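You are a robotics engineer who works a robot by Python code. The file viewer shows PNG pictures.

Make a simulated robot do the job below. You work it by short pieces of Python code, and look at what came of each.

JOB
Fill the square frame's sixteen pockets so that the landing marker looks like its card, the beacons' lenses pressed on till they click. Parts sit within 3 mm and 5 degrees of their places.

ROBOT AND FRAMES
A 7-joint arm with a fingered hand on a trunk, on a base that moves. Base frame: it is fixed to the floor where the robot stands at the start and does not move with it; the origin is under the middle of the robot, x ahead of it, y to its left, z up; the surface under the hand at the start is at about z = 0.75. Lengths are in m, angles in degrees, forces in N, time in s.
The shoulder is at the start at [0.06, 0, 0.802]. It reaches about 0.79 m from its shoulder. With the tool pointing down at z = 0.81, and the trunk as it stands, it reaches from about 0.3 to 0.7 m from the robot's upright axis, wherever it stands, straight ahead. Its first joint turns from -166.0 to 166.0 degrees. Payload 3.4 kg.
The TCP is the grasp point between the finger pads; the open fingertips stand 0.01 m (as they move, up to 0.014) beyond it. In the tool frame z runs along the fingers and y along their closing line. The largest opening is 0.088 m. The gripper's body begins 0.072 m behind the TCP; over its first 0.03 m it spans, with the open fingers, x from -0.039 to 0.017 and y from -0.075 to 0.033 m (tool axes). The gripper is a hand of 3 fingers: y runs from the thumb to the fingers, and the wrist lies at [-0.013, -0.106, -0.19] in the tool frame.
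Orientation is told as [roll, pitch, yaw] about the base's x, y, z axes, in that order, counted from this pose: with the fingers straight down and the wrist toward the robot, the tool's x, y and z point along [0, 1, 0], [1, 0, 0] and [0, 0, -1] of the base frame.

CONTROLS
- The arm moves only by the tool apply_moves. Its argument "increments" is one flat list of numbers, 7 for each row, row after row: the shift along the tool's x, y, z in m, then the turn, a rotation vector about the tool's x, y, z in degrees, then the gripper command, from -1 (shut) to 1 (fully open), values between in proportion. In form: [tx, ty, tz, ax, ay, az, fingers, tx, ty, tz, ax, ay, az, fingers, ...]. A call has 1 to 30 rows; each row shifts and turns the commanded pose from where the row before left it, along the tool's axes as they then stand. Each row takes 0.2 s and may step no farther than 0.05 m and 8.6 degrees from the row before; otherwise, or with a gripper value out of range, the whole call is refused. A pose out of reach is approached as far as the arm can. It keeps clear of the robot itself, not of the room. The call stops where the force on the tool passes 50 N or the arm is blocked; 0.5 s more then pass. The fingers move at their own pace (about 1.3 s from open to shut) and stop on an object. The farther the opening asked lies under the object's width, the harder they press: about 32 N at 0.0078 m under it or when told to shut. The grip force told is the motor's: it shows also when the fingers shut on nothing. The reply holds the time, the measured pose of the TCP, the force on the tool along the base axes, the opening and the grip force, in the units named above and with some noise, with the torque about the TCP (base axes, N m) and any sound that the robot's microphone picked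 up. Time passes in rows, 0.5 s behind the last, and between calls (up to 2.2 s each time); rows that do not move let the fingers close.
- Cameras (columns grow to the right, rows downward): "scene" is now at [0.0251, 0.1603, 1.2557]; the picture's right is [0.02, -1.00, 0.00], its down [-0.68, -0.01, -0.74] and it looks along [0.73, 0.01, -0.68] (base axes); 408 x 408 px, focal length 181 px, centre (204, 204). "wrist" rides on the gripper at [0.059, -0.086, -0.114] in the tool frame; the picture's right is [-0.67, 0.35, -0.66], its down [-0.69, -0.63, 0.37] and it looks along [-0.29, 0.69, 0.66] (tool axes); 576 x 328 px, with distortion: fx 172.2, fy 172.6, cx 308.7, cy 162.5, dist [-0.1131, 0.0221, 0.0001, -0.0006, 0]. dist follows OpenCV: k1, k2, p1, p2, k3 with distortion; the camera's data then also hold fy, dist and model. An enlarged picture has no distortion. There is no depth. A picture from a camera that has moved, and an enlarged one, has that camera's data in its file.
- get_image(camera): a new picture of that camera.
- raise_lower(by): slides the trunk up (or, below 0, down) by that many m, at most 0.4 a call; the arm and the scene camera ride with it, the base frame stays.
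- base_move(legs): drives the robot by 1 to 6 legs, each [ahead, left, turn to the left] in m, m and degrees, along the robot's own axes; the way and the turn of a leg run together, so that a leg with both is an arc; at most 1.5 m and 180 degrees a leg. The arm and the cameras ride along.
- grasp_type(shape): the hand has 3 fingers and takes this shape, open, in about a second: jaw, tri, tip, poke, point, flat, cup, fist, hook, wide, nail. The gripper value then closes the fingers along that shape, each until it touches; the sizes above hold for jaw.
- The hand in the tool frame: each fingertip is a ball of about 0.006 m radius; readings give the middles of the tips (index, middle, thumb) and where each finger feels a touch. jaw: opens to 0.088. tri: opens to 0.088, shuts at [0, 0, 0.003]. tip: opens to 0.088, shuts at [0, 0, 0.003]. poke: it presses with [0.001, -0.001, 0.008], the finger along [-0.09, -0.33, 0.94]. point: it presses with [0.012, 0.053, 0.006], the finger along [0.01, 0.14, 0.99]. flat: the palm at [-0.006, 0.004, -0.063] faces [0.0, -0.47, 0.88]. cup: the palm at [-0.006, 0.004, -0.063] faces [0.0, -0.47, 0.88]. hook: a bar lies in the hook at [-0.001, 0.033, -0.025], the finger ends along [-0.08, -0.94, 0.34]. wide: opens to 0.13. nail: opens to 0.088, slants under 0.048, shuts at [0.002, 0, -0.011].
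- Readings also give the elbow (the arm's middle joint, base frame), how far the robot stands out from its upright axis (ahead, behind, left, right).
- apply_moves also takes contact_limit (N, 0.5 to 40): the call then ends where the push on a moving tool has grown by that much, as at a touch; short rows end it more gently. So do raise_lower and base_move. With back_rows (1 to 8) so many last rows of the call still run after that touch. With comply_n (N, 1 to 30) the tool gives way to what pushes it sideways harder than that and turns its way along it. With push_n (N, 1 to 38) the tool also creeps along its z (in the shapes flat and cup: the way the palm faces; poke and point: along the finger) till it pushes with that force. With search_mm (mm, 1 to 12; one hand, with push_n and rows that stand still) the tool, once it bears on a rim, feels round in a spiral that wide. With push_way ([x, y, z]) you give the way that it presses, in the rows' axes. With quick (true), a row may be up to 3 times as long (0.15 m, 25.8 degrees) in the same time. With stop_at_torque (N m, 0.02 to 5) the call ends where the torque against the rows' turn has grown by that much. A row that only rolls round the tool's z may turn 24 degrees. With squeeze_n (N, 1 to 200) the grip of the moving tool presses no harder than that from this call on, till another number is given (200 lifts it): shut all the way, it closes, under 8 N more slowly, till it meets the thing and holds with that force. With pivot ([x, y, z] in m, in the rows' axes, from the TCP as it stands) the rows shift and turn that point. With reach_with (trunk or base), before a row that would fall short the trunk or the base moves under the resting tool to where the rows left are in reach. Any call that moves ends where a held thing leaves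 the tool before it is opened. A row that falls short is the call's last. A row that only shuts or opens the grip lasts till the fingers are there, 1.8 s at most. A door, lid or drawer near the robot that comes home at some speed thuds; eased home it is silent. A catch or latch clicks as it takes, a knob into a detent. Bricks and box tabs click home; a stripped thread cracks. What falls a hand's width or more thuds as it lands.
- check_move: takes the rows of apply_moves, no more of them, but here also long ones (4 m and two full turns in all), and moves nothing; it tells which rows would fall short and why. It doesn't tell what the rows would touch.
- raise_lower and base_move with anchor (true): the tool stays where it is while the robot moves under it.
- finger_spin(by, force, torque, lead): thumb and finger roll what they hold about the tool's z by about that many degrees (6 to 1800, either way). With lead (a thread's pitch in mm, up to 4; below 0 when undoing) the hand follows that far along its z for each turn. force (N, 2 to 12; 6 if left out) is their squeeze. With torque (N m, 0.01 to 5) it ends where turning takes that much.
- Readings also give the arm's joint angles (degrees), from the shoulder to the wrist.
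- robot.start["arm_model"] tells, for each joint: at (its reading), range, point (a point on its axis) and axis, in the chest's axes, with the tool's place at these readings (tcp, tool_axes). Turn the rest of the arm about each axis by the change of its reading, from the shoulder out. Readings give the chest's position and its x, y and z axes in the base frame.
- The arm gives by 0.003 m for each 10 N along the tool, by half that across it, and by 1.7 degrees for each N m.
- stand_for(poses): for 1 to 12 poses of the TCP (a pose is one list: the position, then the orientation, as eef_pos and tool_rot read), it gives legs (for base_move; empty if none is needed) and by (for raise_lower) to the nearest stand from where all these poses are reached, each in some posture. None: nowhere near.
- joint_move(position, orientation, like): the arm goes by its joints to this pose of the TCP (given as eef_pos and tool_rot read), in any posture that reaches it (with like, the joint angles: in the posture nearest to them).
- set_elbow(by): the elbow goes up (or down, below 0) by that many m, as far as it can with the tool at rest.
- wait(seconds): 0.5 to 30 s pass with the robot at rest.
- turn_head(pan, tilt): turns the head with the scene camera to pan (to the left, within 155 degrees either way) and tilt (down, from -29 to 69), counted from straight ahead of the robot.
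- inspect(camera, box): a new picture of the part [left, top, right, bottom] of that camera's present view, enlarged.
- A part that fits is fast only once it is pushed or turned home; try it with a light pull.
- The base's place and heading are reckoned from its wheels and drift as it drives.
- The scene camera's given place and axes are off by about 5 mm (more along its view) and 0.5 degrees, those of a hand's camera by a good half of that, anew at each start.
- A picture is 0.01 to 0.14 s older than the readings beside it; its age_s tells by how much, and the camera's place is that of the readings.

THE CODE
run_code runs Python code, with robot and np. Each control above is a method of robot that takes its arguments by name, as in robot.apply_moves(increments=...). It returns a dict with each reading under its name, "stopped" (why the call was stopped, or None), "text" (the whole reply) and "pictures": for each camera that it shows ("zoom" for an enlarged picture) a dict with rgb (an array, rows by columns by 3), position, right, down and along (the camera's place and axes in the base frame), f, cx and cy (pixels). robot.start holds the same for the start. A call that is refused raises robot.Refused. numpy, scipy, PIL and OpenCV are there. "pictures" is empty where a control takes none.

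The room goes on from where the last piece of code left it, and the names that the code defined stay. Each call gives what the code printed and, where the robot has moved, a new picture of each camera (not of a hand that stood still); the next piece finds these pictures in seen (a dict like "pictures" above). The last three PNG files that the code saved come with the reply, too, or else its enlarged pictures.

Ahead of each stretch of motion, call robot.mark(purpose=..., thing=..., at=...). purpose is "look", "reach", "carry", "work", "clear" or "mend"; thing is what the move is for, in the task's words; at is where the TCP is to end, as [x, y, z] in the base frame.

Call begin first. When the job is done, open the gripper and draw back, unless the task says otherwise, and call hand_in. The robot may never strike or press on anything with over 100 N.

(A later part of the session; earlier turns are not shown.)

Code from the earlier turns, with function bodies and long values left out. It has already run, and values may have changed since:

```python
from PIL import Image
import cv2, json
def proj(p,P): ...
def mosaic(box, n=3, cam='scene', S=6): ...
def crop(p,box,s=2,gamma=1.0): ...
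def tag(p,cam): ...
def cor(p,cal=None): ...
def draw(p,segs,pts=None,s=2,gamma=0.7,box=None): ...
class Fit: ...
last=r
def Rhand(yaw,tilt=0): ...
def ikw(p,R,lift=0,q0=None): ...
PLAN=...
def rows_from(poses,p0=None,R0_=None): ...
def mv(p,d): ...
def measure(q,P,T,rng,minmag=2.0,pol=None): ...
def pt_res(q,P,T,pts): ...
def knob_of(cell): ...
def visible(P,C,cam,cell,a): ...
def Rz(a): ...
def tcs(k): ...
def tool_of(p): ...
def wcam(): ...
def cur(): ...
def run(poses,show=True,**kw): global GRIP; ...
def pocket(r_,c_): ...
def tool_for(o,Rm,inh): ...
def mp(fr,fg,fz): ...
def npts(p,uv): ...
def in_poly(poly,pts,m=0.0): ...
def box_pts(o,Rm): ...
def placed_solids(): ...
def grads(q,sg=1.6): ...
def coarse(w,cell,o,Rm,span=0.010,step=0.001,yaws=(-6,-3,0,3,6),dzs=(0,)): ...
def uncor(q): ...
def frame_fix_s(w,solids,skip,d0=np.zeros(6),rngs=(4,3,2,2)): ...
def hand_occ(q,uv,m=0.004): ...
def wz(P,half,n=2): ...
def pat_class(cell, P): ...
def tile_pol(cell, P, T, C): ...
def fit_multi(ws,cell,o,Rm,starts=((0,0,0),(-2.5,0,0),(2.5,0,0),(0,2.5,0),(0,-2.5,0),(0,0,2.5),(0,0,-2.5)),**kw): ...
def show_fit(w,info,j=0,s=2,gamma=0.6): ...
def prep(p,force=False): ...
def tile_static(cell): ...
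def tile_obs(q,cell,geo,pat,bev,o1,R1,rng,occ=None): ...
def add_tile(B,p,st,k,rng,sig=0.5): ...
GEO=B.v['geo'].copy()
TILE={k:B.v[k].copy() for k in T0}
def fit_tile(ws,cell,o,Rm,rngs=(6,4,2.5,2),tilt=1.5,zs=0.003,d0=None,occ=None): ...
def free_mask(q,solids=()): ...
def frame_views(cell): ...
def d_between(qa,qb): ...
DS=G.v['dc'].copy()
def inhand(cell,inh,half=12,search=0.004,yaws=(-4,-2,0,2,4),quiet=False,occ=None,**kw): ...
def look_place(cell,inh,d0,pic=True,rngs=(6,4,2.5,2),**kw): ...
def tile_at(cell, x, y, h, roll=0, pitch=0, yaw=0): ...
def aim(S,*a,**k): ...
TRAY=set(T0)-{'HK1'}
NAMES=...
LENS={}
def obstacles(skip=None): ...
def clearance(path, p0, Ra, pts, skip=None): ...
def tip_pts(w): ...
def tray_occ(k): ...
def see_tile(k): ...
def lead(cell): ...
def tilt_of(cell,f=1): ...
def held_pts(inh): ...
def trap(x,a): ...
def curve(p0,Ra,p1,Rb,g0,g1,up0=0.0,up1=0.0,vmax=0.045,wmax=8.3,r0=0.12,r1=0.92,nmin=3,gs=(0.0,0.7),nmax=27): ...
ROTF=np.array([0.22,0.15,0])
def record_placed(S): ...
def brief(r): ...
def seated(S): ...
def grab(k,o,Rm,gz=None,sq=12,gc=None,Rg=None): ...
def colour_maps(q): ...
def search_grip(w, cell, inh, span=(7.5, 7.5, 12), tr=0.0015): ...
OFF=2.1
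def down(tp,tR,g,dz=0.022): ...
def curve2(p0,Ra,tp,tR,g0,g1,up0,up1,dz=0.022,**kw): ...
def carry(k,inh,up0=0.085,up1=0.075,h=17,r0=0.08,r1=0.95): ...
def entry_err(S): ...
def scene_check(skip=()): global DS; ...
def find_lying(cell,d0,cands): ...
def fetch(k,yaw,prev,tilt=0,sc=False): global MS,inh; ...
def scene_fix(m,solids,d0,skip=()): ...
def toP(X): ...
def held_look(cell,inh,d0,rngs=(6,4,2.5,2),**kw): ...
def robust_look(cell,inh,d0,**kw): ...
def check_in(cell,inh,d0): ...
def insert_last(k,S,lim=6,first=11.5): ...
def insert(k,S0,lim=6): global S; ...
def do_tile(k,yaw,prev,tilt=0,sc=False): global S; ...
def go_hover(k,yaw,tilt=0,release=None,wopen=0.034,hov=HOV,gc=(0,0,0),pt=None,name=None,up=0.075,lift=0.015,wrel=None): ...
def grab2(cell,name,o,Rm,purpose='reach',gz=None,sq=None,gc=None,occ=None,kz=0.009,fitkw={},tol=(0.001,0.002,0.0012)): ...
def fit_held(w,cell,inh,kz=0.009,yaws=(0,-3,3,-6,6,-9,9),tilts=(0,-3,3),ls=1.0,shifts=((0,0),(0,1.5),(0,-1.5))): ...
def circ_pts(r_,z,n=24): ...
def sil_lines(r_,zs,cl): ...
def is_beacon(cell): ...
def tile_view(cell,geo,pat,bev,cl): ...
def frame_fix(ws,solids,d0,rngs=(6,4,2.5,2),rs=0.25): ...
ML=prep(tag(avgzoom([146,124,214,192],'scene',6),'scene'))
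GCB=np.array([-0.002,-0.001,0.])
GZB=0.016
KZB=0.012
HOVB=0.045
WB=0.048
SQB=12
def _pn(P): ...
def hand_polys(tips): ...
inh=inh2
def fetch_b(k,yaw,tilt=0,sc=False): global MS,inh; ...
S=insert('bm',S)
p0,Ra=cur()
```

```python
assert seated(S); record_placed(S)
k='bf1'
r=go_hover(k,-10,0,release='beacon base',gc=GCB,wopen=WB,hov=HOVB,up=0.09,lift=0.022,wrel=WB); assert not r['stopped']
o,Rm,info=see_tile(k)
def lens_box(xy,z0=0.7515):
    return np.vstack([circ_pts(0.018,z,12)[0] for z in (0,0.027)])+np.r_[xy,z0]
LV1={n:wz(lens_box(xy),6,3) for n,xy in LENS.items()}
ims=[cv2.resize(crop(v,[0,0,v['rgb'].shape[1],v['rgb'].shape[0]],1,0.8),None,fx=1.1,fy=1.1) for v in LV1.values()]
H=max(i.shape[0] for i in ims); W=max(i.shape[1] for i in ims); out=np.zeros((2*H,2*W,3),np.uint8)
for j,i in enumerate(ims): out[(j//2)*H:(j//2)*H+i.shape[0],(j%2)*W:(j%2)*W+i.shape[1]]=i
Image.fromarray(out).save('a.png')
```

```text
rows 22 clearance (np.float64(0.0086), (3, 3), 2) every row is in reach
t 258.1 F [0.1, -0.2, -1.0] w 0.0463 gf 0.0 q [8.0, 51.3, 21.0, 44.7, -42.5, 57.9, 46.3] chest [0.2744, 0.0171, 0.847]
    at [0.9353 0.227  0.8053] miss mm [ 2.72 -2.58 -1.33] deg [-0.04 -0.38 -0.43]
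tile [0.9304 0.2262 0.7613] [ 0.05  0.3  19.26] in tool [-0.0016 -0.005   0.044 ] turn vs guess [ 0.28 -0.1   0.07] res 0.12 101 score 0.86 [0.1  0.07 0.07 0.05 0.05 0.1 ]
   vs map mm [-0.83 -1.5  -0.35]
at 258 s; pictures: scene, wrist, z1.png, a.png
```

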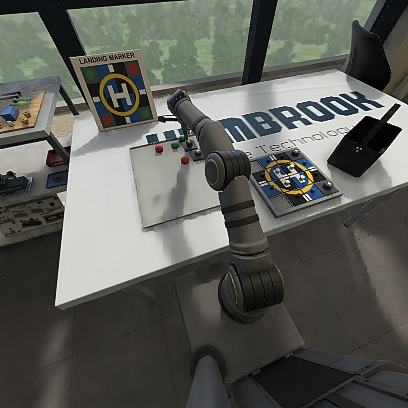

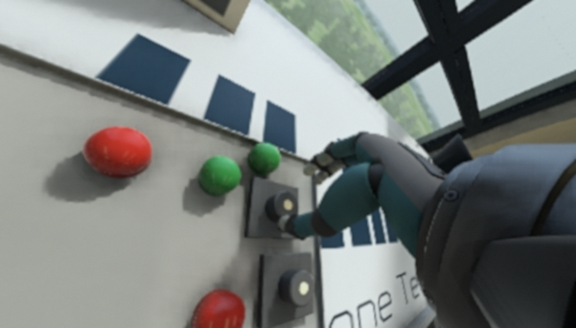

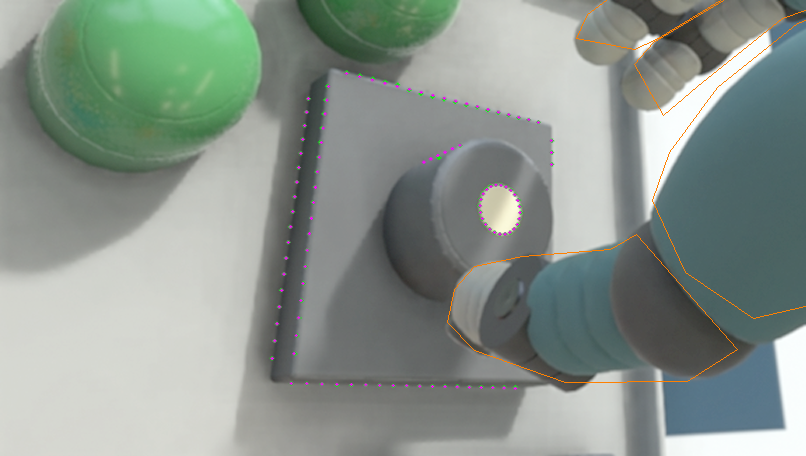

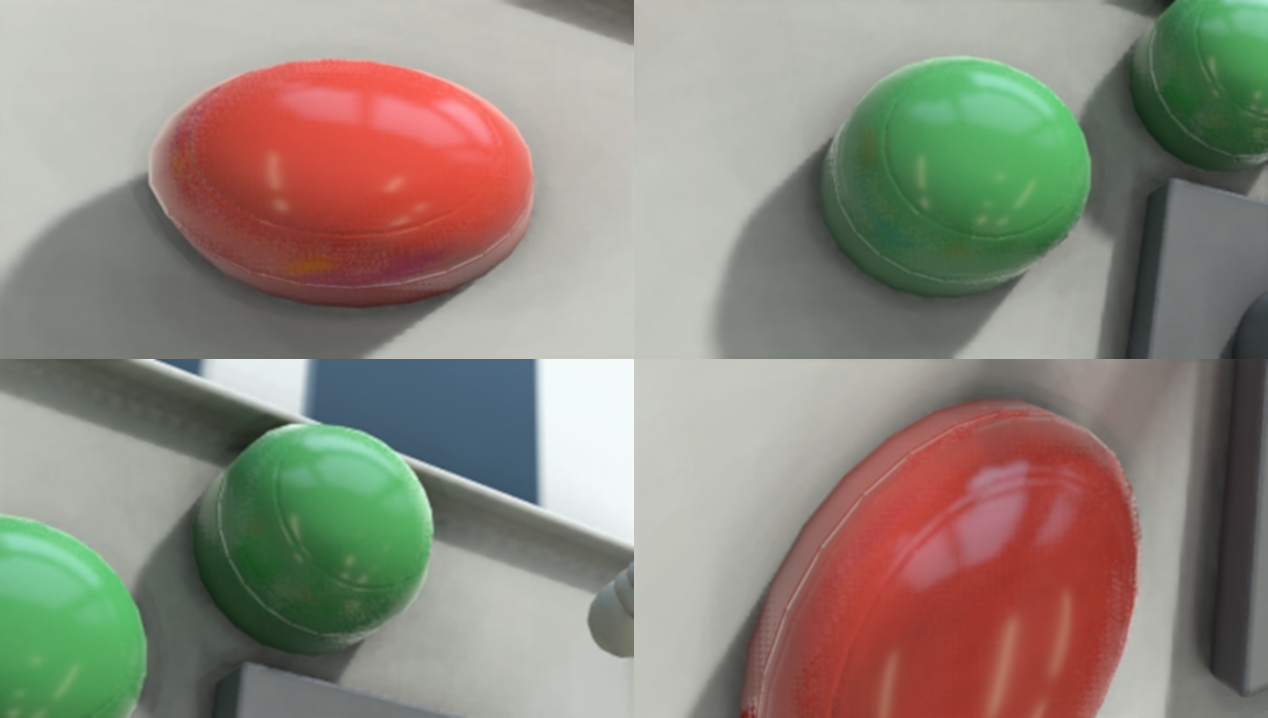

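```python
def lens_prof(s,sh):
    # s 0..1 skirt, 1..2 dome ; sh = R, h2, H, exponent
    R_,h2,H,ex=sh; s=np.asarray(s,float); a=np.clip(s-1,0,1)*np.pi/2
    return R_*np.abs(np.cos(a))**(2/ex),np.minimum(s,1)*h2+(H-h2)*np.sin(a)**(2/ex)
_ss,_pp=[a.ravel() for a in np.meshgrid(np.r_[0,np.linspace(1,2,31)],np.linspace(0,2*np.pi,180,endpoint=False))]
def lens_pts(s,ph,sh): r_,z=lens_prof(s,sh); return np.c_[r_*np.cos(ph),r_*np.sin(ph),z]
def lens_sil(q,o,Rm,sh,n=72):
    P=lens_pts(_ss,_pp,sh)@Rm.T+o; uv=proj(q,P); hi=cv2.convexHull(uv.astype(np.float32),returnPoints=False)[:,0]; hi=np.r_[hi,hi[0]]
    L=np.r_[0,np.cumsum(np.linalg.norm(np.diff(uv[hi],axis=0),axis=1))]; t=(np.arange(n)+0.5)/n*L[-1]; j=np.searchsorted(L,t)-1; f=(t-L[j])/(L[j+1]-L[j])
    A,B=hi[j],hi[j+1]; Pw=P[A]*(1-f[:,None])+P[B]*f[:,None]; d=uv[B]-uv[A]; d/=np.linalg.norm(d,axis=1,keepdims=True)
    T=d[:,:1]*q['right']+d[:,1:]*q['down']
    return dict(A=A,B=B,f=f,P=Pw,T=T,s=_ss[A]*(1-f)+_ss[B]*f)
def sil_P(m,o,Rm,sh): return (lens_pts(_ss[m['A']],_pp[m['A']],sh)*(1-m['f'][:,None])+lens_pts(_ss[m['B']],_pp[m['B']],sh)*m['f'][:,None])@Rm.T+o
def chroma(w,col):
    key='ch'+col
    if key not in w:
        im=np.stack(w['fl'],-1); c=(im[...,0]-(im[...,1]+im[...,2])/2) if col=='R' else (im[...,1]-(im[...,0]+im[...,2])/2)
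        w[key]=c
    return w[key]
def lens_obs(q,col,o,Rm,sh,rng,occ=None,n=72):
    m=lens_sil(q,o,Rm,sh,n); uv=proj(q,m['P']); c=chroma(q,col); q2=dict(q); q2['fl']=[c]
    dd=proj(q,m['P']+m['T']*1e-4)-uv; nn=np.stack([-dd[:,1],dd[:,0]],1); nn/=np.linalg.norm(nn,axis=1,keepdims=True)
    sg=np.sign((nn*(uv.mean(0)-uv)).sum(1))        # +1 where the normal points inward
    pts=measure(q2,m['P'],m['T'],rng,minmag=1.5,pol=sg); ok=~np.isnan(pts[:,0])
    vis=~hand_occ(q,uv)
    if occ is not None: vis&=occ(uv)
    ok&=vis; br=np.sign(pt_res(q,m['P'],m['T'],uv+nn))*sg
    out={k_:v[ok] for k_,v in m.items()}; out.update(pts=pts[ok],br=br[ok],tot=int(vis.sum()),all=m['P'][vis]); return out
LSH=np.array([0.0177,0.012,0.026,2.0]); ZT=GEO[0]-GEO[2]
views=[(n,cor(v)) for n,v in LV1.items()]+[(n,mv(cor(ML),DS)) for n in LENS]
pos={n:np.r_[xy,ZT] for n,xy in LENS.items()}; dS=np.zeros(6); shv=np.zeros(4); SC=np.array([1e-3,1e-3,1e-3,0.2])
wcor=np.r_[0,0,0,0.83,1.5,0.35]
for rng in (16,10,6,4,3):
    G=Fit(); G.var('sh',shv,mean=np.zeros(4),sig=[3,5,4,3]); G.var('ds',dS,mean=np.zeros(6),sig=[.02,.02,.02,1,1,1]); dbg=[]
    for n in pos: G.var(n,pos[n][:2]*1000,sig=[50,50])
    for j,(n,q0) in enumerate(views):
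        isw=j<4; q=mv(q0,wcor if isw else dS)
        sol=[box_pts(np.r_[TILE[t][:2],GEO[0]],Rz(TILE[t][2])) for t in TRAY] if not isw else []
        ob=lens_obs(q,n[0],pos[n],np.eye(3),LSH+shv*SC,rng if isw else max(rng/2,2),occ=free_mask(q,sol) if n=='G2' and not isw else None); dbg.append((q,ob))
        def fn(xy,sv,ds,q0=q0,ob=ob,isw=isw): return pt_res(mv(q0,wcor if isw else ds),sil_P(ob,np.r_[xy/1000,ZT],np.eye(3),LSH+sv*SC),ob['T'],ob['pts'])/(max(rng/5,1) if isw else max(rng/10,0.4))
        G.add([n,'sh','ds'],fn)
    G.solve(4); shv=G.v['sh']; dS=G.v['ds']; pos={n:np.r_[G.v[n]/1000,ZT] for n in pos}
    print(rng,(LSH+shv*SC).round(4),dS.round(2),np.median(np.abs(G.r)).round(2),len(G.r))
print({n:p.round(4) for n,p in pos.items()})
ims=[]
for q,ob in dbg[:4]:
    im=draw(q,[],ob['pts'],s=1.1,gamma=0.8)
    for uv in proj(q,ob['all']): cv2.circle(im,tuple(int(v) for v in ((uv*1.1-0.5)*16).round()),16,(255,0,255),-1,cv2.LINE_AA,4)
    ims.append(im)
out=np.zeros((2*H,2*W,3),np.uint8)
for j,i in enumerate(ims): out[(j//2)*H:(j//2)*H+i.shape[0],(j%2)*W:(j%2)*W+i.shape[1]]=i
Image.fromarray(out).save('a.png')
q=dbg[4][0]; im=draw(q,[],None,s=4,gamma=0.8,box=[40,50,290,260])
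for _,ob in dbg[4:]:
    for uv in proj(q,ob['all']): cv2.circle(im,tuple(int(v) for v in (((uv-[40,50])*4-0.5)*16).round()),16,(255,0,255),-1,cv2.LINE_AA,4)
Image.fromarray(im).save('b.png')
```

```text
16 [0.0175 0.0137 0.0289 1.3773] [-0.01  0.01 -0.01 -0.22 -1.63 -1.54] 0.34 439
10 [0.0176 0.0131 0.0283 1.4734] [ 0.   -0.01 -0.01 -1.47 -1.84  0.02] 0.49 494
6 [0.0179 0.0126 0.0273 1.6782] [ 0.01 -0.03 -0.02 -3.88 -2.18  1.98] 0.44 515
4 [0.0179 0.0127 0.0279 1.6163] [ 0.01 -0.03 -0.02 -4.34 -2.16  2.36] 0.51 516
3 [0.0179 0.0128 0.0281 1.5869] [ 0.   -0.02 -0.02 -3.98 -2.02  2.34] 0.53 515
{'R1': array([0.9059, 0.3641, 0.7515]), 'G1': array([0.9313, 0.295 , 0.7515]), 'G2': array([0.9773, 0.2642, 0.7515]), 'R2': array([0.8311, 0.2413, 0.7515])}
at 258 s; pictures: a.png, b.png
```

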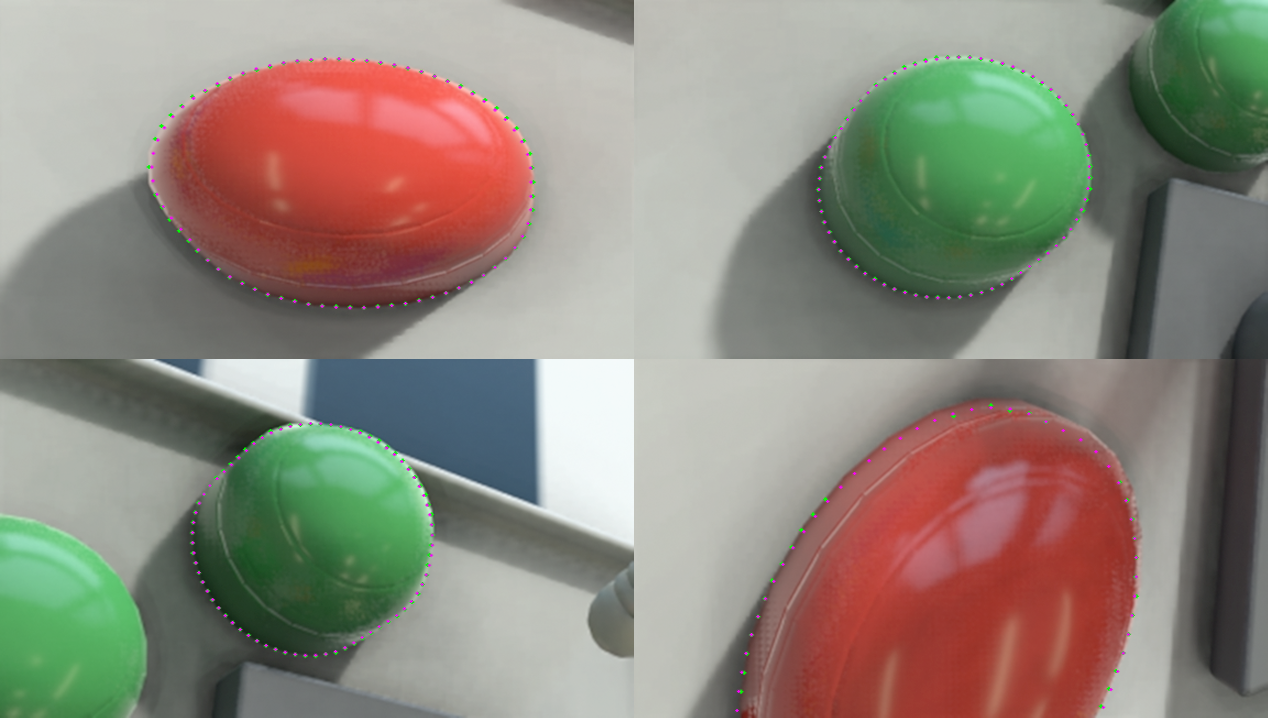

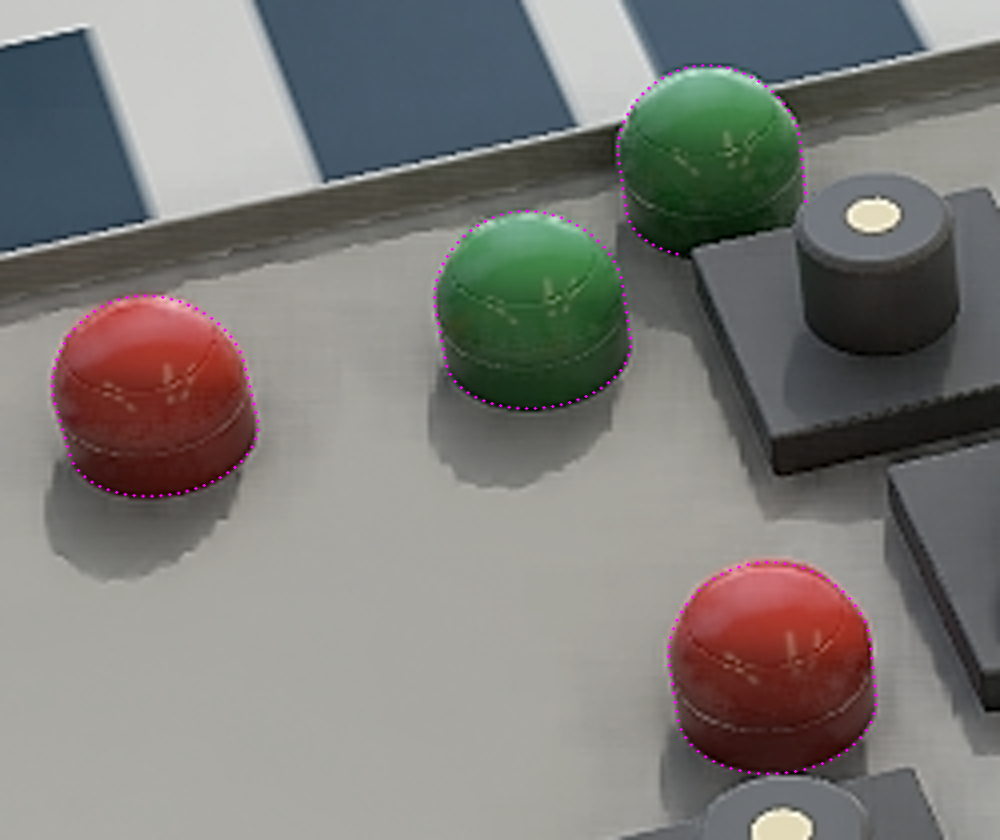

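```python
for n in pos: LENS[n]=pos[n][:2].copy()
LSH=LSH+shv*SC
inh=grab2(PLAN[k][0],NAMES[k],o,Rm,gz=GZB-0.0005,sq=SQB,gc=GCB+[0.0005,0,0],occ=tray_occ(k),kz=KZB,tol=(0.0018,0.0022,0.002))
print(last['touch'],last['width'],last['gripper_force'])
LV2={n:wz(lens_box(xy),6,3) for n,xy in LENS.items() if n!='R2'}
pt2,Rt2=cur(); O2=pt2+Rt2@inh[0]; print(O2-np.r_[TILE[k][:2],GEO[0]])
ims=[crop(v,[0,0,v['rgb'].shape[1],v['rgb'].shape[0]],1.1,0.8) for v in LV2.values()]
out=np.zeros((2*H,2*W,3),np.uint8)
for j,i in enumerate(ims): i=i[:H,:W]; out[(j//2)*H:(j//2)*H+i.shape[0],(j%2)*W:(j%2)*W+i.shape[1]]=i
Image.fromarray(out).save('a.png')
```

```text
t 259.0 F [0.0, 0.4, 0.2] w 0.0463 gf 0.0 q [8.3, 49.8, 19.5, 52.3, -43.5, 52.7, 50.4] chest [0.2745, 0.0171, 0.847]
    at [0.9305 0.2296 0.7768] miss mm [-1.14  2.08 -0.5 ] deg [-0.1  -0.05 -0.02]
tile [0.9306 0.2288 0.7605] [-0.03  0.45 19.23] in tool [-0.0008  0.      0.0164] turn vs guess [ 0.09 -0.15  0.02] res 0.12 92 score 0.86 [0.14 0.08 0.1  0.07 0.05 0.11]
knob off by mm [0.78 1.22 0.89]
t 260.6 F [-0.5, -0.4, 0.2] w 0.0251 gf 12.2 q [8.3, 49.8, 19.5, 52.3, -43.4, 52.7, 50.4] chest [0.2745, 0.0171, 0.847]
    mean force: [0.05, 0.02, 0.05]
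    touch: [[0.0039, 0.013, 0.0028], [-0.0072, 0.0128, 0.0036], [0.0003, -0.0156, 0.0017]]
    at [0.9305 0.2296 0.7764] miss mm [-0.04  0.   -0.43] deg [-0.01  0.03  0.02]
gripped: knob in tool [-0.0006 -0.0007  0.0034] change [ 0.18  0.29  0.24  0.11 -0.99 -0.55] score 0.9 [[0.005, 0.0166, 0.003], [-0.0091, 0.0163, 0.0035], [-0.0001, -0.0194, 0.0024]]
[[0.0039, 0.013, 0.0028], [-0.0072, 0.0128, 0.0036], [0.0003, -0.0156, 0.0017]] 0.0251 12.2
[-0.00163467  0.0014518  -0.0006865 ]
at 261 s; pictures: scene, wrist, z1.png, a.png
```

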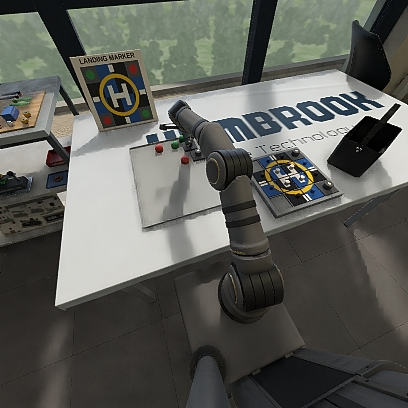

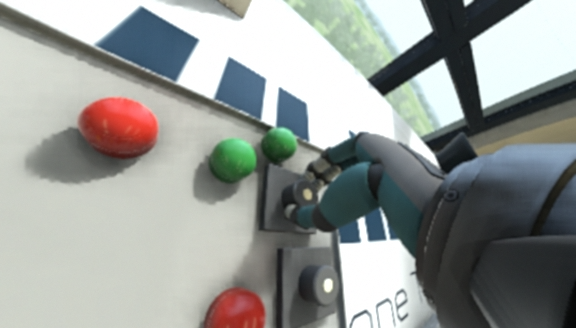

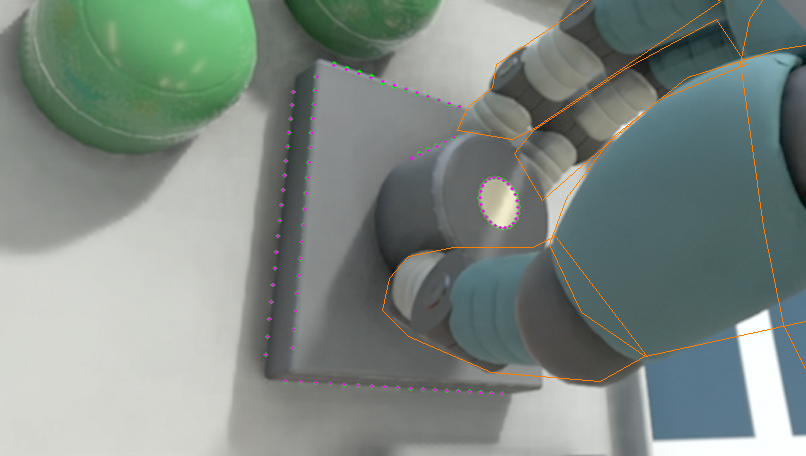

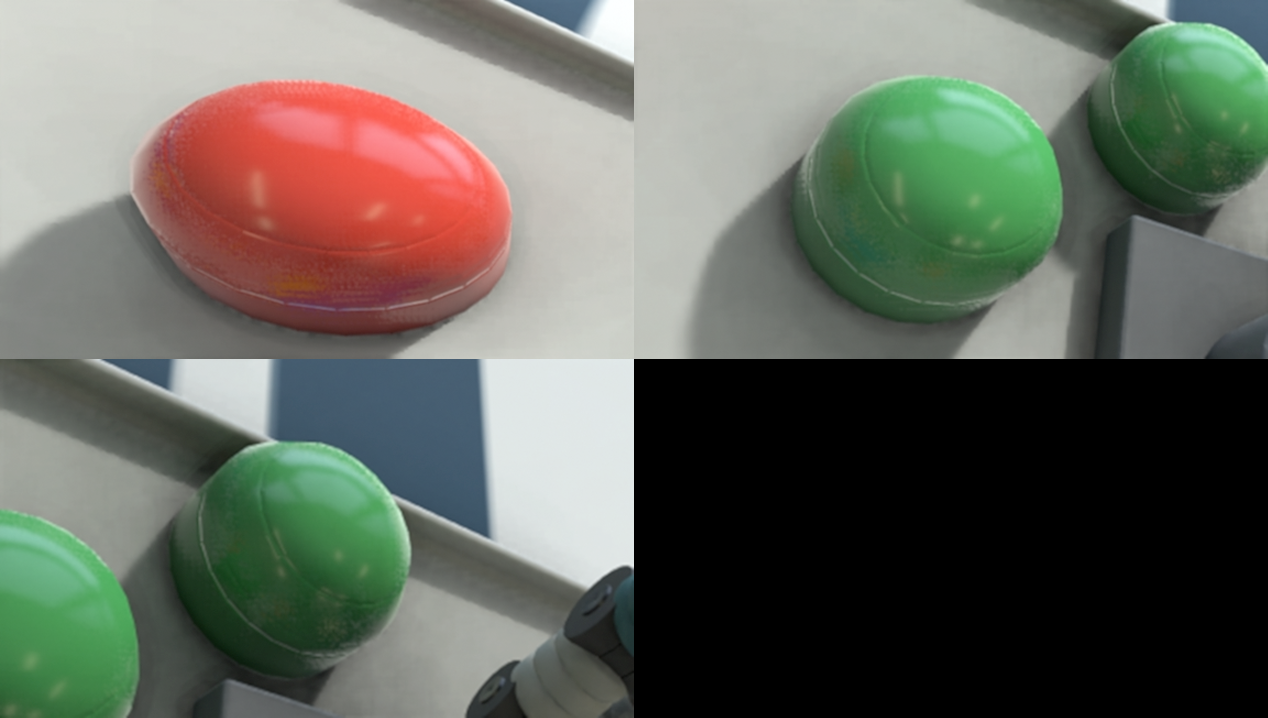

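```python
r=carry(k,inh,up0=0.10,up1=0.075,h=18.5); assert not r['stopped']
S=held_look(PLAN[k][0],inh,np.r_[ROTF,0,0,0],rngs=(9,6,4,2.5,2),kz=KZB); print(entry_err(S))
assert S['info']['score']>0.55 and S['fi']['res']<0.35 and np.abs(S['d'][3:]).max()<3.5 and np.abs(S['loc']).max()<0.009 and abs(S['eul'][2])<9
S=insert(k,S); print('SEATED' if seated(S) else 'NOT SEATED')
```

```text
rows 16 clearance (np.float64(0.0088), 'G2', 0) every row is in reach hand [-5.6  0.5 -8.7]
t 264.4 F [0.2, 0.0, -0.8] w 0.0231 gf 12.0 q [51.7, 7.4, 22.7, 108.0, -13.8, 29.4, 7.1] chest [0.2741, 0.0167, 0.847]
    touch: [[0.0038, 0.0137, 0.003], [-0.0074, 0.0135, 0.0043], [0.0005, -0.0149, 0.0017]]
    at [ 0.7883 -0.0436  0.8084] miss mm [ 1.43 -2.31  3.33] deg [0.09 0.23 0.18]
held: in tool [-0.0006 -0.0004  0.0156] change [ 1.02  0.32 -0.15 -0.1   0.74  0.24] res 0.22 93 score 0.84
  frame fix [ 0.27  0.01  0.09 -0.5   0.05  0.81] res 0.1 477
  underside vs pocket mm [-1.41 -3.98 22.  ] deg [-2.8   4.84  0.41] corner heights [18.  20.9 26.  23.1]
[ 0.6873926  -1.87944642]
t 265.4 F [0.8, 0.1, -0.7] w 0.0232 gf 12.4 q [50.2, 7.1, 21.8, 110.6, -18.0, 26.4, 11.7] chest [0.2741, 0.0167, 0.847]
    touch: [[0.0043, 0.0125, 0.0031], [-0.0082, 0.0127, 0.0034], [-0.0003, -0.0156, 0.0011]]
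    at [ 0.7875 -0.0415  0.7975] miss mm [ 0.99  0.23 -1.88] deg [-0.09  0.21 -0.07]
held: in tool [-0.001  -0.0008  0.0151] change [-0.48 -1.37  0.66 -0.16 -0.51 -0.55] res 0.11 85 score 0.79
  frame fix [ 0.21  0.09  0.03 -0.45 -0.16  1.69] res 0.11 469
  underside vs pocket mm [-2.17 -2.89 12.56] deg [-5.49  4.5  -0.86] corner heights [ 7.3 13.1 17.8 12.1]
t 267.3 F [1.2, 0.8, -0.6] w 0.0232 gf 12.2 q [57.7, 7.5, 25.5, 113.3, 0.9, 21.1, -5.0] chest [0.2741, 0.0167, 0.847]
    touch: [[0.0037, 0.0134, 0.0027], [-0.0074, 0.0123, 0.0029], [-0.0001, -0.0144, 0.0024]]
    at [ 0.7868 -0.0413  0.7882] miss mm [-1.01 -0.93  1.71] deg [ 0.04 -0.53  0.06]
held: in tool [-0.0009 -0.0013  0.0145] change [-0.21 -0.57 -0.12  0.18 -0.46 -0.55] res 0.07 59 score 0.96
  frame fix [ 0.1   0.26  0.25 -0.23  0.38  0.15] res 0.13 315
  underside vs pocket mm [-0.62  0.59  1.84] deg [-0.79 -0.23  0.38] corner heights [1.5 2.4 2.1 1.3]
SEATED
at 267 s; pictures: scene, wrist, w1.png
```

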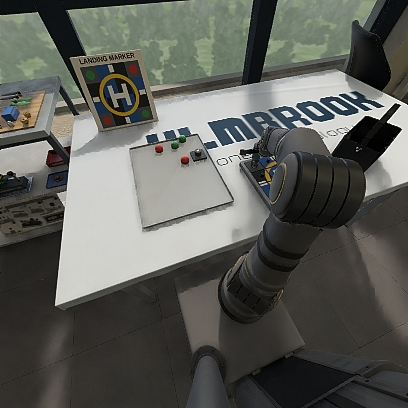

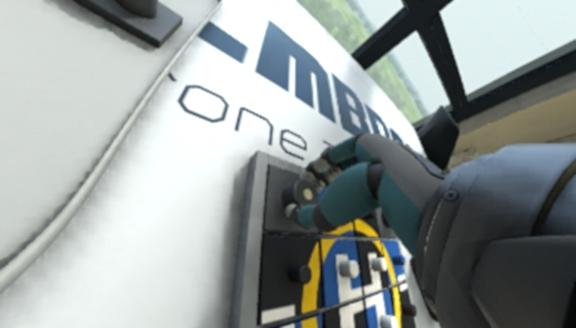

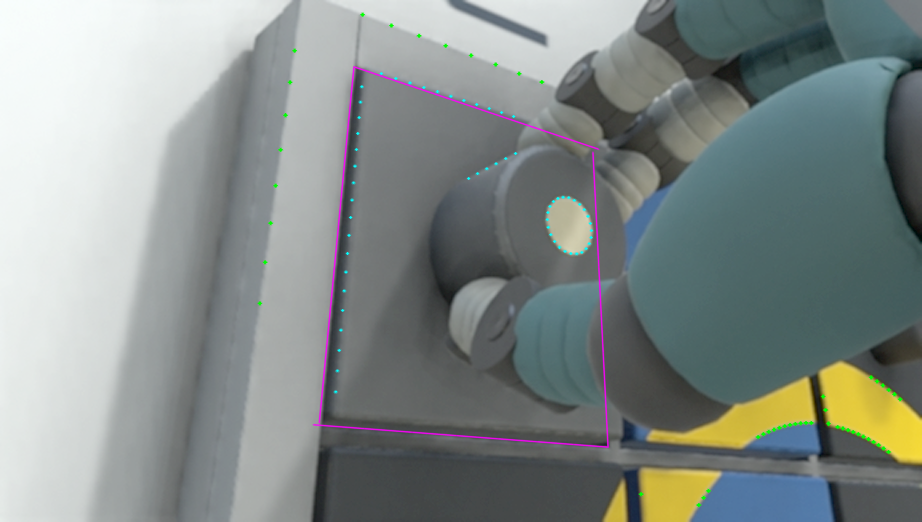

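```python
assert seated(S); record_placed(S)
k='bf2'
r=go_hover(k,15,0,release='beacon base',gc=GCB,wopen=WB,hov=HOVB,up=0.08,lift=0.022,wrel=WB); assert not r['stopped']
o,Rm,info=see_tile(k); assert info['score']>0.6 and np.linalg.norm(o[:2]-TILE[k][:2])<0.005
LV3={n:wz(lens_box(xy),6,3) for n,xy in LENS.items()}; O3=o.copy()
MS=prep(tag(mosaic([226,130,362,266],n=1),'scene')); Image.fromarray(crop(MS,[0,0,816,620],1.5,0.7)).save('z2.png')
inh=grab2(PLAN[k][0],NAMES[k],o,Rm,gz=GZB-0.0005,sq=SQB,gc=GCB+[0.0005,0,0],occ=tray_occ(k),kz=KZB,tol=(0.0018,0.0022,0.002))
print(last['touch'],last['width'],last['gripper_force']); assert last['gripper_force']>3 and 0.017<last['width']<0.03
LV4={n:wz(lens_box(xy),6,3) for n,xy in LENS.items()}
r=carry(k,inh,up0=0.09,up1=0.075,h=18.5); assert not r['stopped']
S=held_look(PLAN[k][0],inh,np.r_[ROTF,0,0,0],rngs=(9,6,4,2.5,2),kz=KZB); print(entry_err(S))
```

```text
rows 14 clearance (np.float64(0.0088), (0, 0), 2) every row is in reach
t 271.9 F [0.2, -0.1, 0.6] w 0.0469 gf 0.2 q [28.6, 30.2, 30.8, 80.9, -24.8, 37.2, 15.0] chest [0.2746, 0.0167, 0.8457]
    at [0.8705 0.1912 0.8063] miss mm [ 2.71  3.   -0.41] deg [ 0.11  0.27 -0.39]
tile [0.8669 0.1872 0.7618] [-1.000e-02  1.100e-01  2.028e+01] in tool [-0.0032 -0.0043  0.0444] turn vs guess [ 0.11 -0.02 -0.11] res 0.11 122 score 0.91 [0.09 0.08 0.09 0.07 0.04 0.11]
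   vs map mm [-0.43  1.13  0.15]
t 273.0 F [-0.2, 0.1, 0.1] w 0.0469 gf 0.1 q [28.6, 30.9, 29.4, 85.2, -25.7, 32.2, 15.7] chest [0.2745, 0.0166, 0.8457]
    at [0.8671 0.1867 0.7755] miss mm [-0.42 -2.18 -2.3 ] deg [-0.   -0.03  0.57]
tile [0.8666 0.1855 0.7604] [ 0.07  0.08 20.59] in tool [-0.0011 -0.0007  0.0152] turn vs guess [-0.02  0.08 -0.31] res 0.09 97 score 0.92 [0.12 0.1  0.1  0.08 0.04 0.12]
knob off by mm [ 0.42  0.27 -0.33]
t 274.6 F [-0.2, -0.2, -0.3] w 0.0243 gf 11.5 q [28.6, 30.9, 29.5, 85.1, -25.6, 32.3, 15.6] chest [0.2745, 0.0166, 0.8457]
    mean force: [0.01, 0.07, 0.06]
    touch: [[0.0046, 0.0137, 0.0031], [-0.0067, 0.0125, 0.0029], [-0.0002, -0.0146, 0.0027]]
    at [0.8666 0.187  0.778 ] miss mm [-0.42  0.34  2.49] deg [-0.04  0.08 -0.1 ]
gripped: knob in tool [-0.0009 -0.0001  0.0037] change [ 0.05 -0.05 -0.1   0.61  0.29 -1.95] score 0.92 [[0.0061, 0.0167, 0.0034], [-0.0097, 0.0171, 0.0026], [0.0001, -0.0199, 0.0015]]
[[0.0046, 0.0137, 0.0031], [-0.0067, 0.0125, 0.0029], [-0.0002, -0.0146, 0.0027]] 0.0243 11.5
rows 18 clearance (np.float64(0.0164), 'R2', 0) every row is in reach hand [-3.5 -4.2 15. ]
t 278.8 F [-0.1, 1.3, -0.8] w 0.0228 gf 11.8 q [63.7, -19.4, -4.7, 137.1, 46.2, 48.1, -91.1] chest [0.2745, 0.017, 0.8463]
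    touch: [[0.0039, 0.0134, 0.0033], [-0.008, 0.013, 0.0027], [-0.0005, -0.0153, 0.0021]]
    at [ 0.6027 -0.1079  0.8049] miss mm [-3.31  0.56 -0.51] deg [ 0.1   0.1  -0.34]
held: in tool [-0.0016 -0.0004  0.0152] change [-0.64  0.67 -0.81 -0.75 -0.43 -0.52] res 0.15 100 score 0.82
  frame fix [ 0.01  0.04  0.13 -0.2  -0.42 -0.38] res 0.15 458
  underside vs pocket mm [-1.35 -0.85 18.04] deg [-3.3  -4.55  0.64] corner heights [18.7 22.2 17.4 13.9]
[-3.45217722  1.25102799]
at 279 s; pictures: scene, wrist, z2.png, z1.png, w1.png
```

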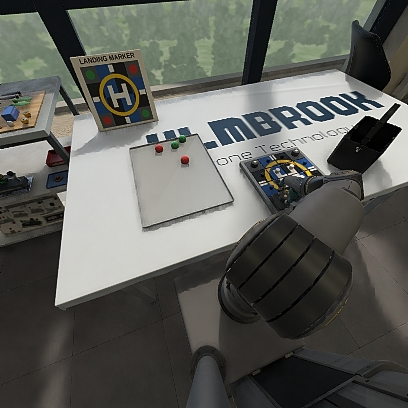

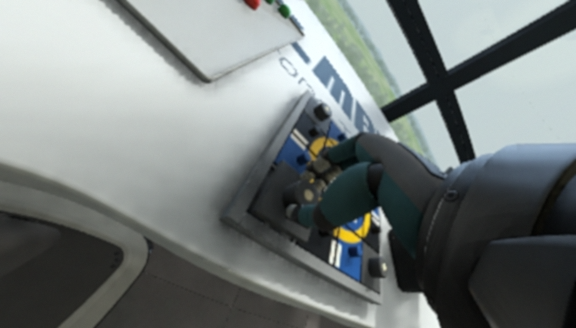

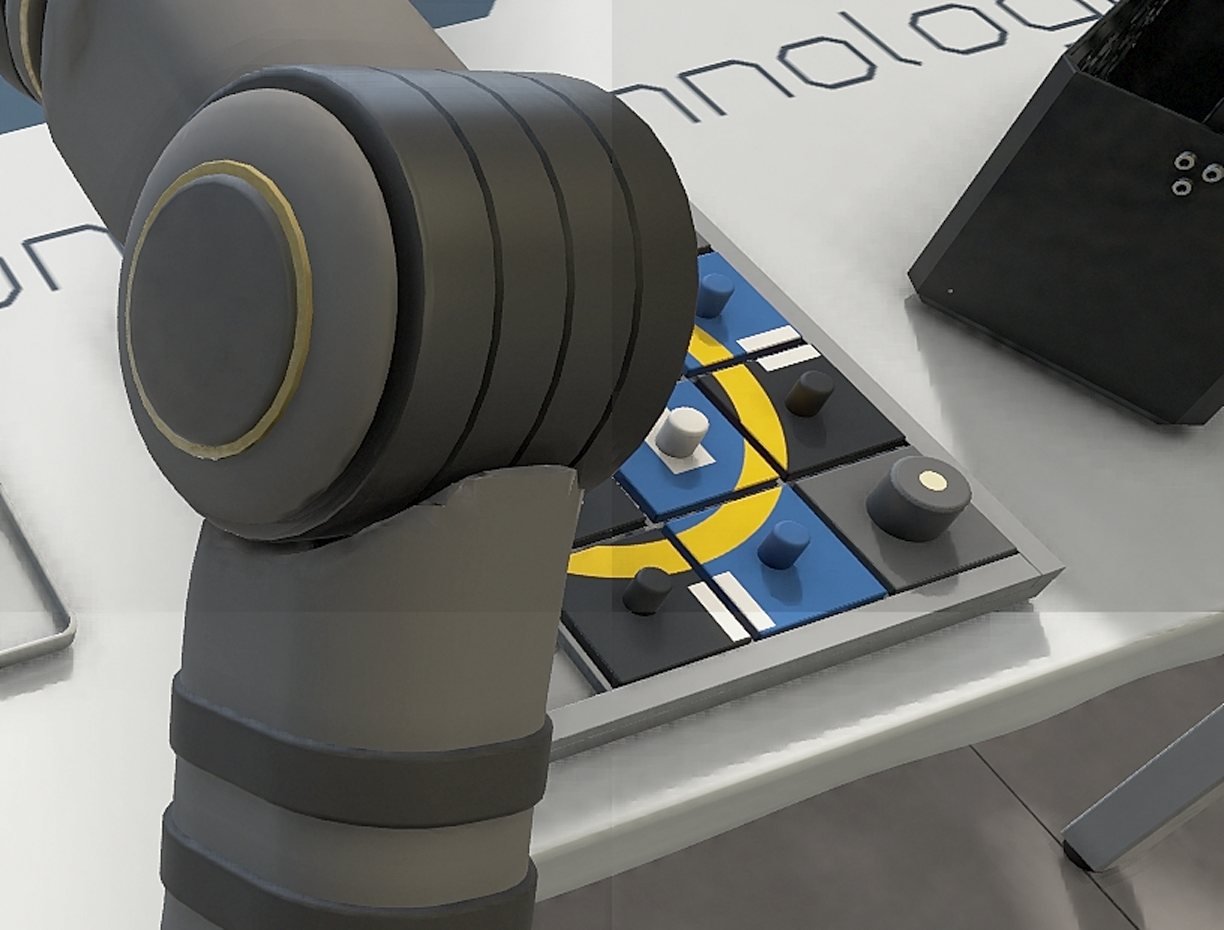

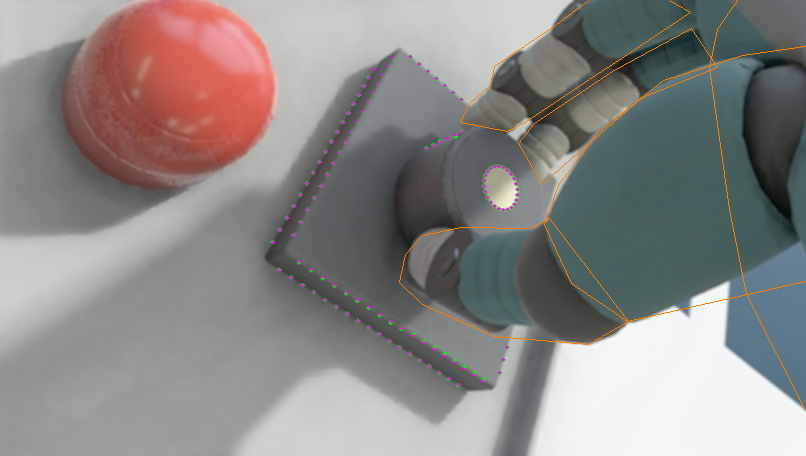

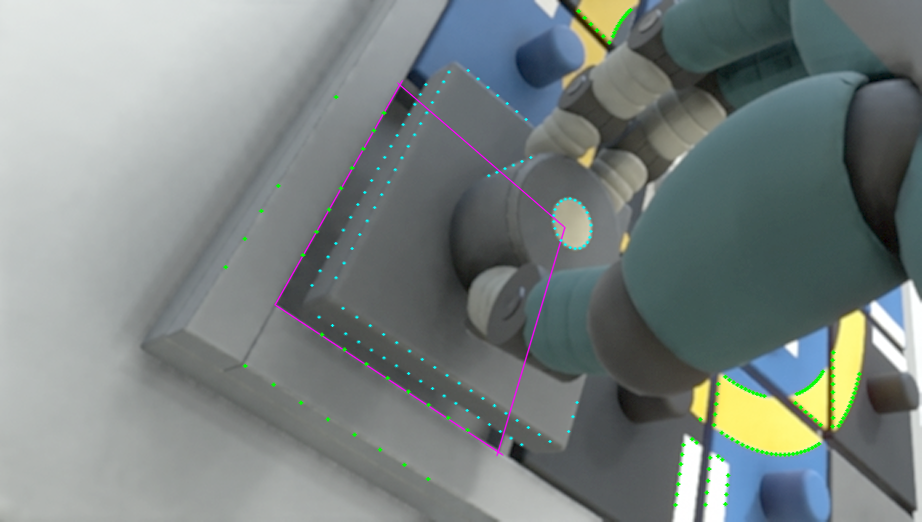

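```python
lx,ly=lead((3,0)); t=np.array(tilt_of((3,0)))
pp=[(*aim(S,lx*a,ly*a,h,*(t*f)),-1.0) for a,h,f in [(-OFF,13,1),(-OFF,6.9,1),(1.1,6.5,1),(1.0,4.1,0.45),(0.5,0,0)]]
ck=robot.check_move(increments=rows_from(pp))['text']; print(ck); assert 'every row is in reach' in ck
S=insert(k,S); print('SEATED' if seated(S) else 'NOT SEATED')
```

```text
every row is in reach
fingertips at the last pose, as now bent (base frame): [[0.622, -0.098, 0.785], [0.625, -0.112, 0.785], [0.588, -0.112, 0.786]]
t 280.2 F [0.4, 0.1, -0.5] w 0.0228 gf 12.3 q [63.2, -19.3, -4.0, 137.8, 46.6, 45.7, -91.0] chest [0.2745, 0.017, 0.8463]
    touch: [[0.0035, 0.0131, 0.0027], [-0.0088, 0.0129, 0.0035], [-0.0014, -0.015, 0.0019]]
    at [ 0.6079 -0.107   0.8013] miss mm [1.36 0.52 1.49] deg [-0.22 -0.45  0.32]
held: in tool [-0.0015 -0.0002  0.0153] change [-0.04  0.07 -0.17 -0.01  0.12  0.06] res 0.12 98 score 0.81
  frame fix [ 0.07  0.18  0.03 -1.07 -0.3  -0.93] res 0.18 458
  underside vs pocket mm [ 2.72 -1.77 13.6 ] deg [-4.21 -4.27  0.42] corner heights [13.6 18.  13.6  9.1]
t 282.2 F [-0.6, 1.7, 1.8] w 0.0226 gf 11.8 q [66.3, -14.4, 0.2, 134.8, 43.0, 47.4, -85.7] chest [0.2741, 0.0164, 0.8469]
    touch: [[0.0043, 0.0129, 0.0031], [-0.0087, 0.0126, 0.0029], [-0.0013, -0.0149, 0.0021]]
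    at [ 0.607  -0.1078  0.788 ] miss mm [ 0.41 -0.8  -1.12] deg [ 0.12  0.16 -0.19]
held: in tool [-0.0015 -0.0006  0.0146] change [-0.69 -0.46 -0.67  0.17 -0.43 -0.61] res 0.14 76 score 0.95
  frame fix [ 0.06  0.1   0.01 -0.46  0.33 -1.09] res 0.14 308
  underside vs pocket mm [ 0.3  -0.04  0.72] deg [-0.4  -0.59  0.47] corner heights [0.8 1.2 0.6 0.2]
SEATED
at 282 s; pictures: scene, wrist, w1.png
```

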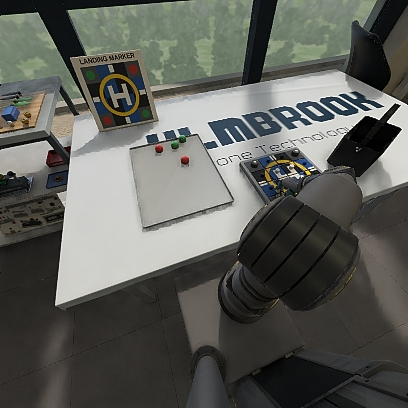

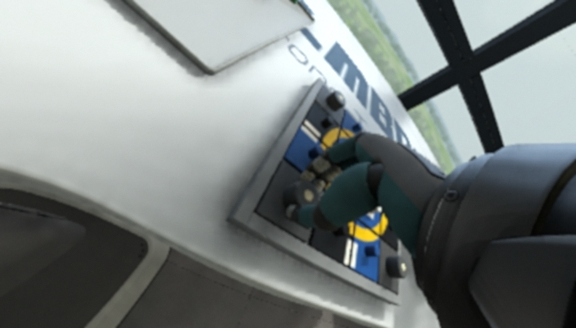

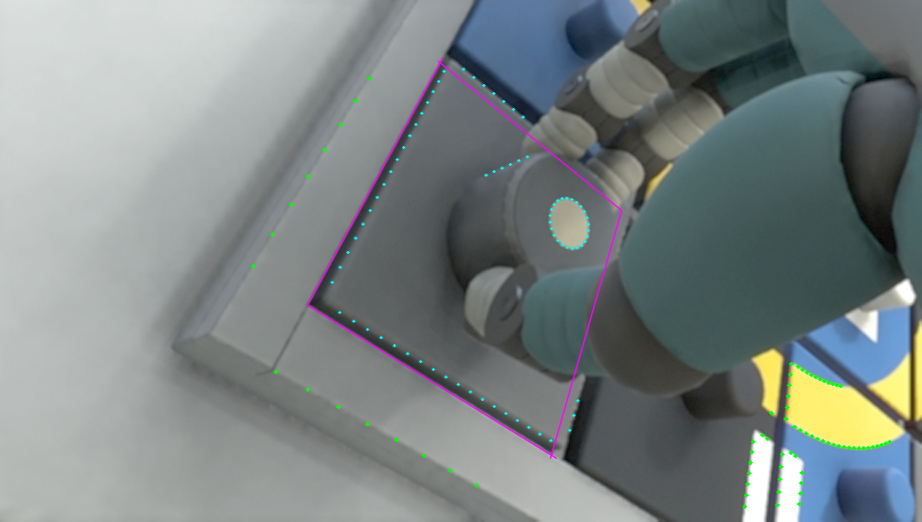

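```python
groups=[LV1,LV2,LV3,LV4]
def fit_lens_shape(sh0,use):
    pos={n:np.r_[xy,ZT] for n,xy in LENS.items()}; shv=np.zeros(4); dv=[np.zeros(6) for _ in groups]; dv[0]=wcor*1.0; dv[1]=np.r_[0,0,0,0.6,-1.1,1.0]; dv[2]=np.r_[0,0,0,0.4,-1.1,-0.15]; dv[3]=np.r_[0,0,0,0.7,0,0]; d0=[d.copy() for d in dv]
    for rng in (16,10,6,4,3):
        G=Fit(); G.var('sh',shv,mean=np.zeros(4),sig=[3,5,4,3]); dbg=[]
        for n in pos: G.var(n,pos[n][:2]*1000,sig=[50,50])
        for g in range(4): G.var(g,dv[g],mean=d0[g],sig=[.1,.1,.1,0.7,0.7,0.4])
        for g,grp in enumerate(groups):
            for n,v in grp.items():
                if (g,n) not in use: continue
                q0=cor(v); q=mv(q0,dv[g]); ob=lens_obs(q,n[0],pos[n],np.eye(3),sh0+shv*SC,rng); dbg.append((q,ob,g,n))
                if len(ob['pts'])==0: continue
                def fn(xy,sv,d,q0=q0,ob=ob): return pt_res(mv(q0,d),sil_P(ob,np.r_[xy/1000,ZT],np.eye(3),sh0+sv*SC),ob['T'],ob['pts'])/max(rng/5,1)
                G.add([n,'sh',g],fn)
        G.solve(4); shv=G.v['sh']; dv=[G.v[g] for g in range(4)]; pos={n:np.r_[G.v[n]/1000,ZT] for n in pos}
        print(rng,(sh0+shv*SC).round(4),np.median(np.abs(G.r)).round(2),len(G.r))
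    return sh0+shv*SC,pos,dv,dbg
use=[(g,n) for g,grp in enumerate(groups) for n in grp if (g,n)!=(0,'R2')]
sh,pos,dv,dbg=fit_lens_shape(LSH,use); print({n:p.round(4) for n,p in pos.items()},np.round(dv,2))
def sheet(ims,cols=3):
    H=max(i.shape[0] for i in ims); W=max(i.shape[1] for i in ims); out=np.zeros((-(-len(ims)//cols)*H,cols*W,3),np.uint8)
    for j,i in enumerate(ims): out[(j//cols)*H:(j//cols)*H+i.shape[0],(j%cols)*W:(j%cols)*W+i.shape[1]]=i
    return out
def dots(im,q,P,s,col=(255,0,255),r=14):
    for uv in proj(q,P): cv2.circle(im,tuple(int(v) for v in ((uv*s-0.5)*16).round()),r,col,-1,cv2.LINE_AA,4)
    return im
Image.fromarray(sheet([dots(draw(q,[],ob['pts'],s=0.9,gamma=0.8),q,ob['all'],0.9) for q,ob,g,n in dbg if g>=2],3)).save('a.png')
```

```text
16 [0.0181 0.0118 0.0269 1.7523] 0.15 995
10 [0.0181 0.0119 0.027  1.731 ] 0.23 995
6 [0.0181 0.0119 0.0271 1.7166] 0.38 995
4 [0.0181 0.0119 0.0272 1.7084] 0.44 994
3 [0.0181 0.0119 0.0272 1.7062] 0.44 991
{'R1': array([0.906 , 0.3643, 0.7515]), 'G1': array([0.9315, 0.2951, 0.7515]), 'G2': array([0.9774, 0.2644, 0.7515]), 'R2': array([0.8315, 0.2415, 0.7515])} [[ 0.06  0.1   0.05  1.09  1.44  0.43]
 [-0.01  0.06  0.    0.54 -0.77  0.64]
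 [-0.    0.12 -0.02  0.28 -1.28  0.16]
 [-0.    0.1  -0.04  0.62 -0.09 -0.19]]
at 282 s; pictures: a.png
```

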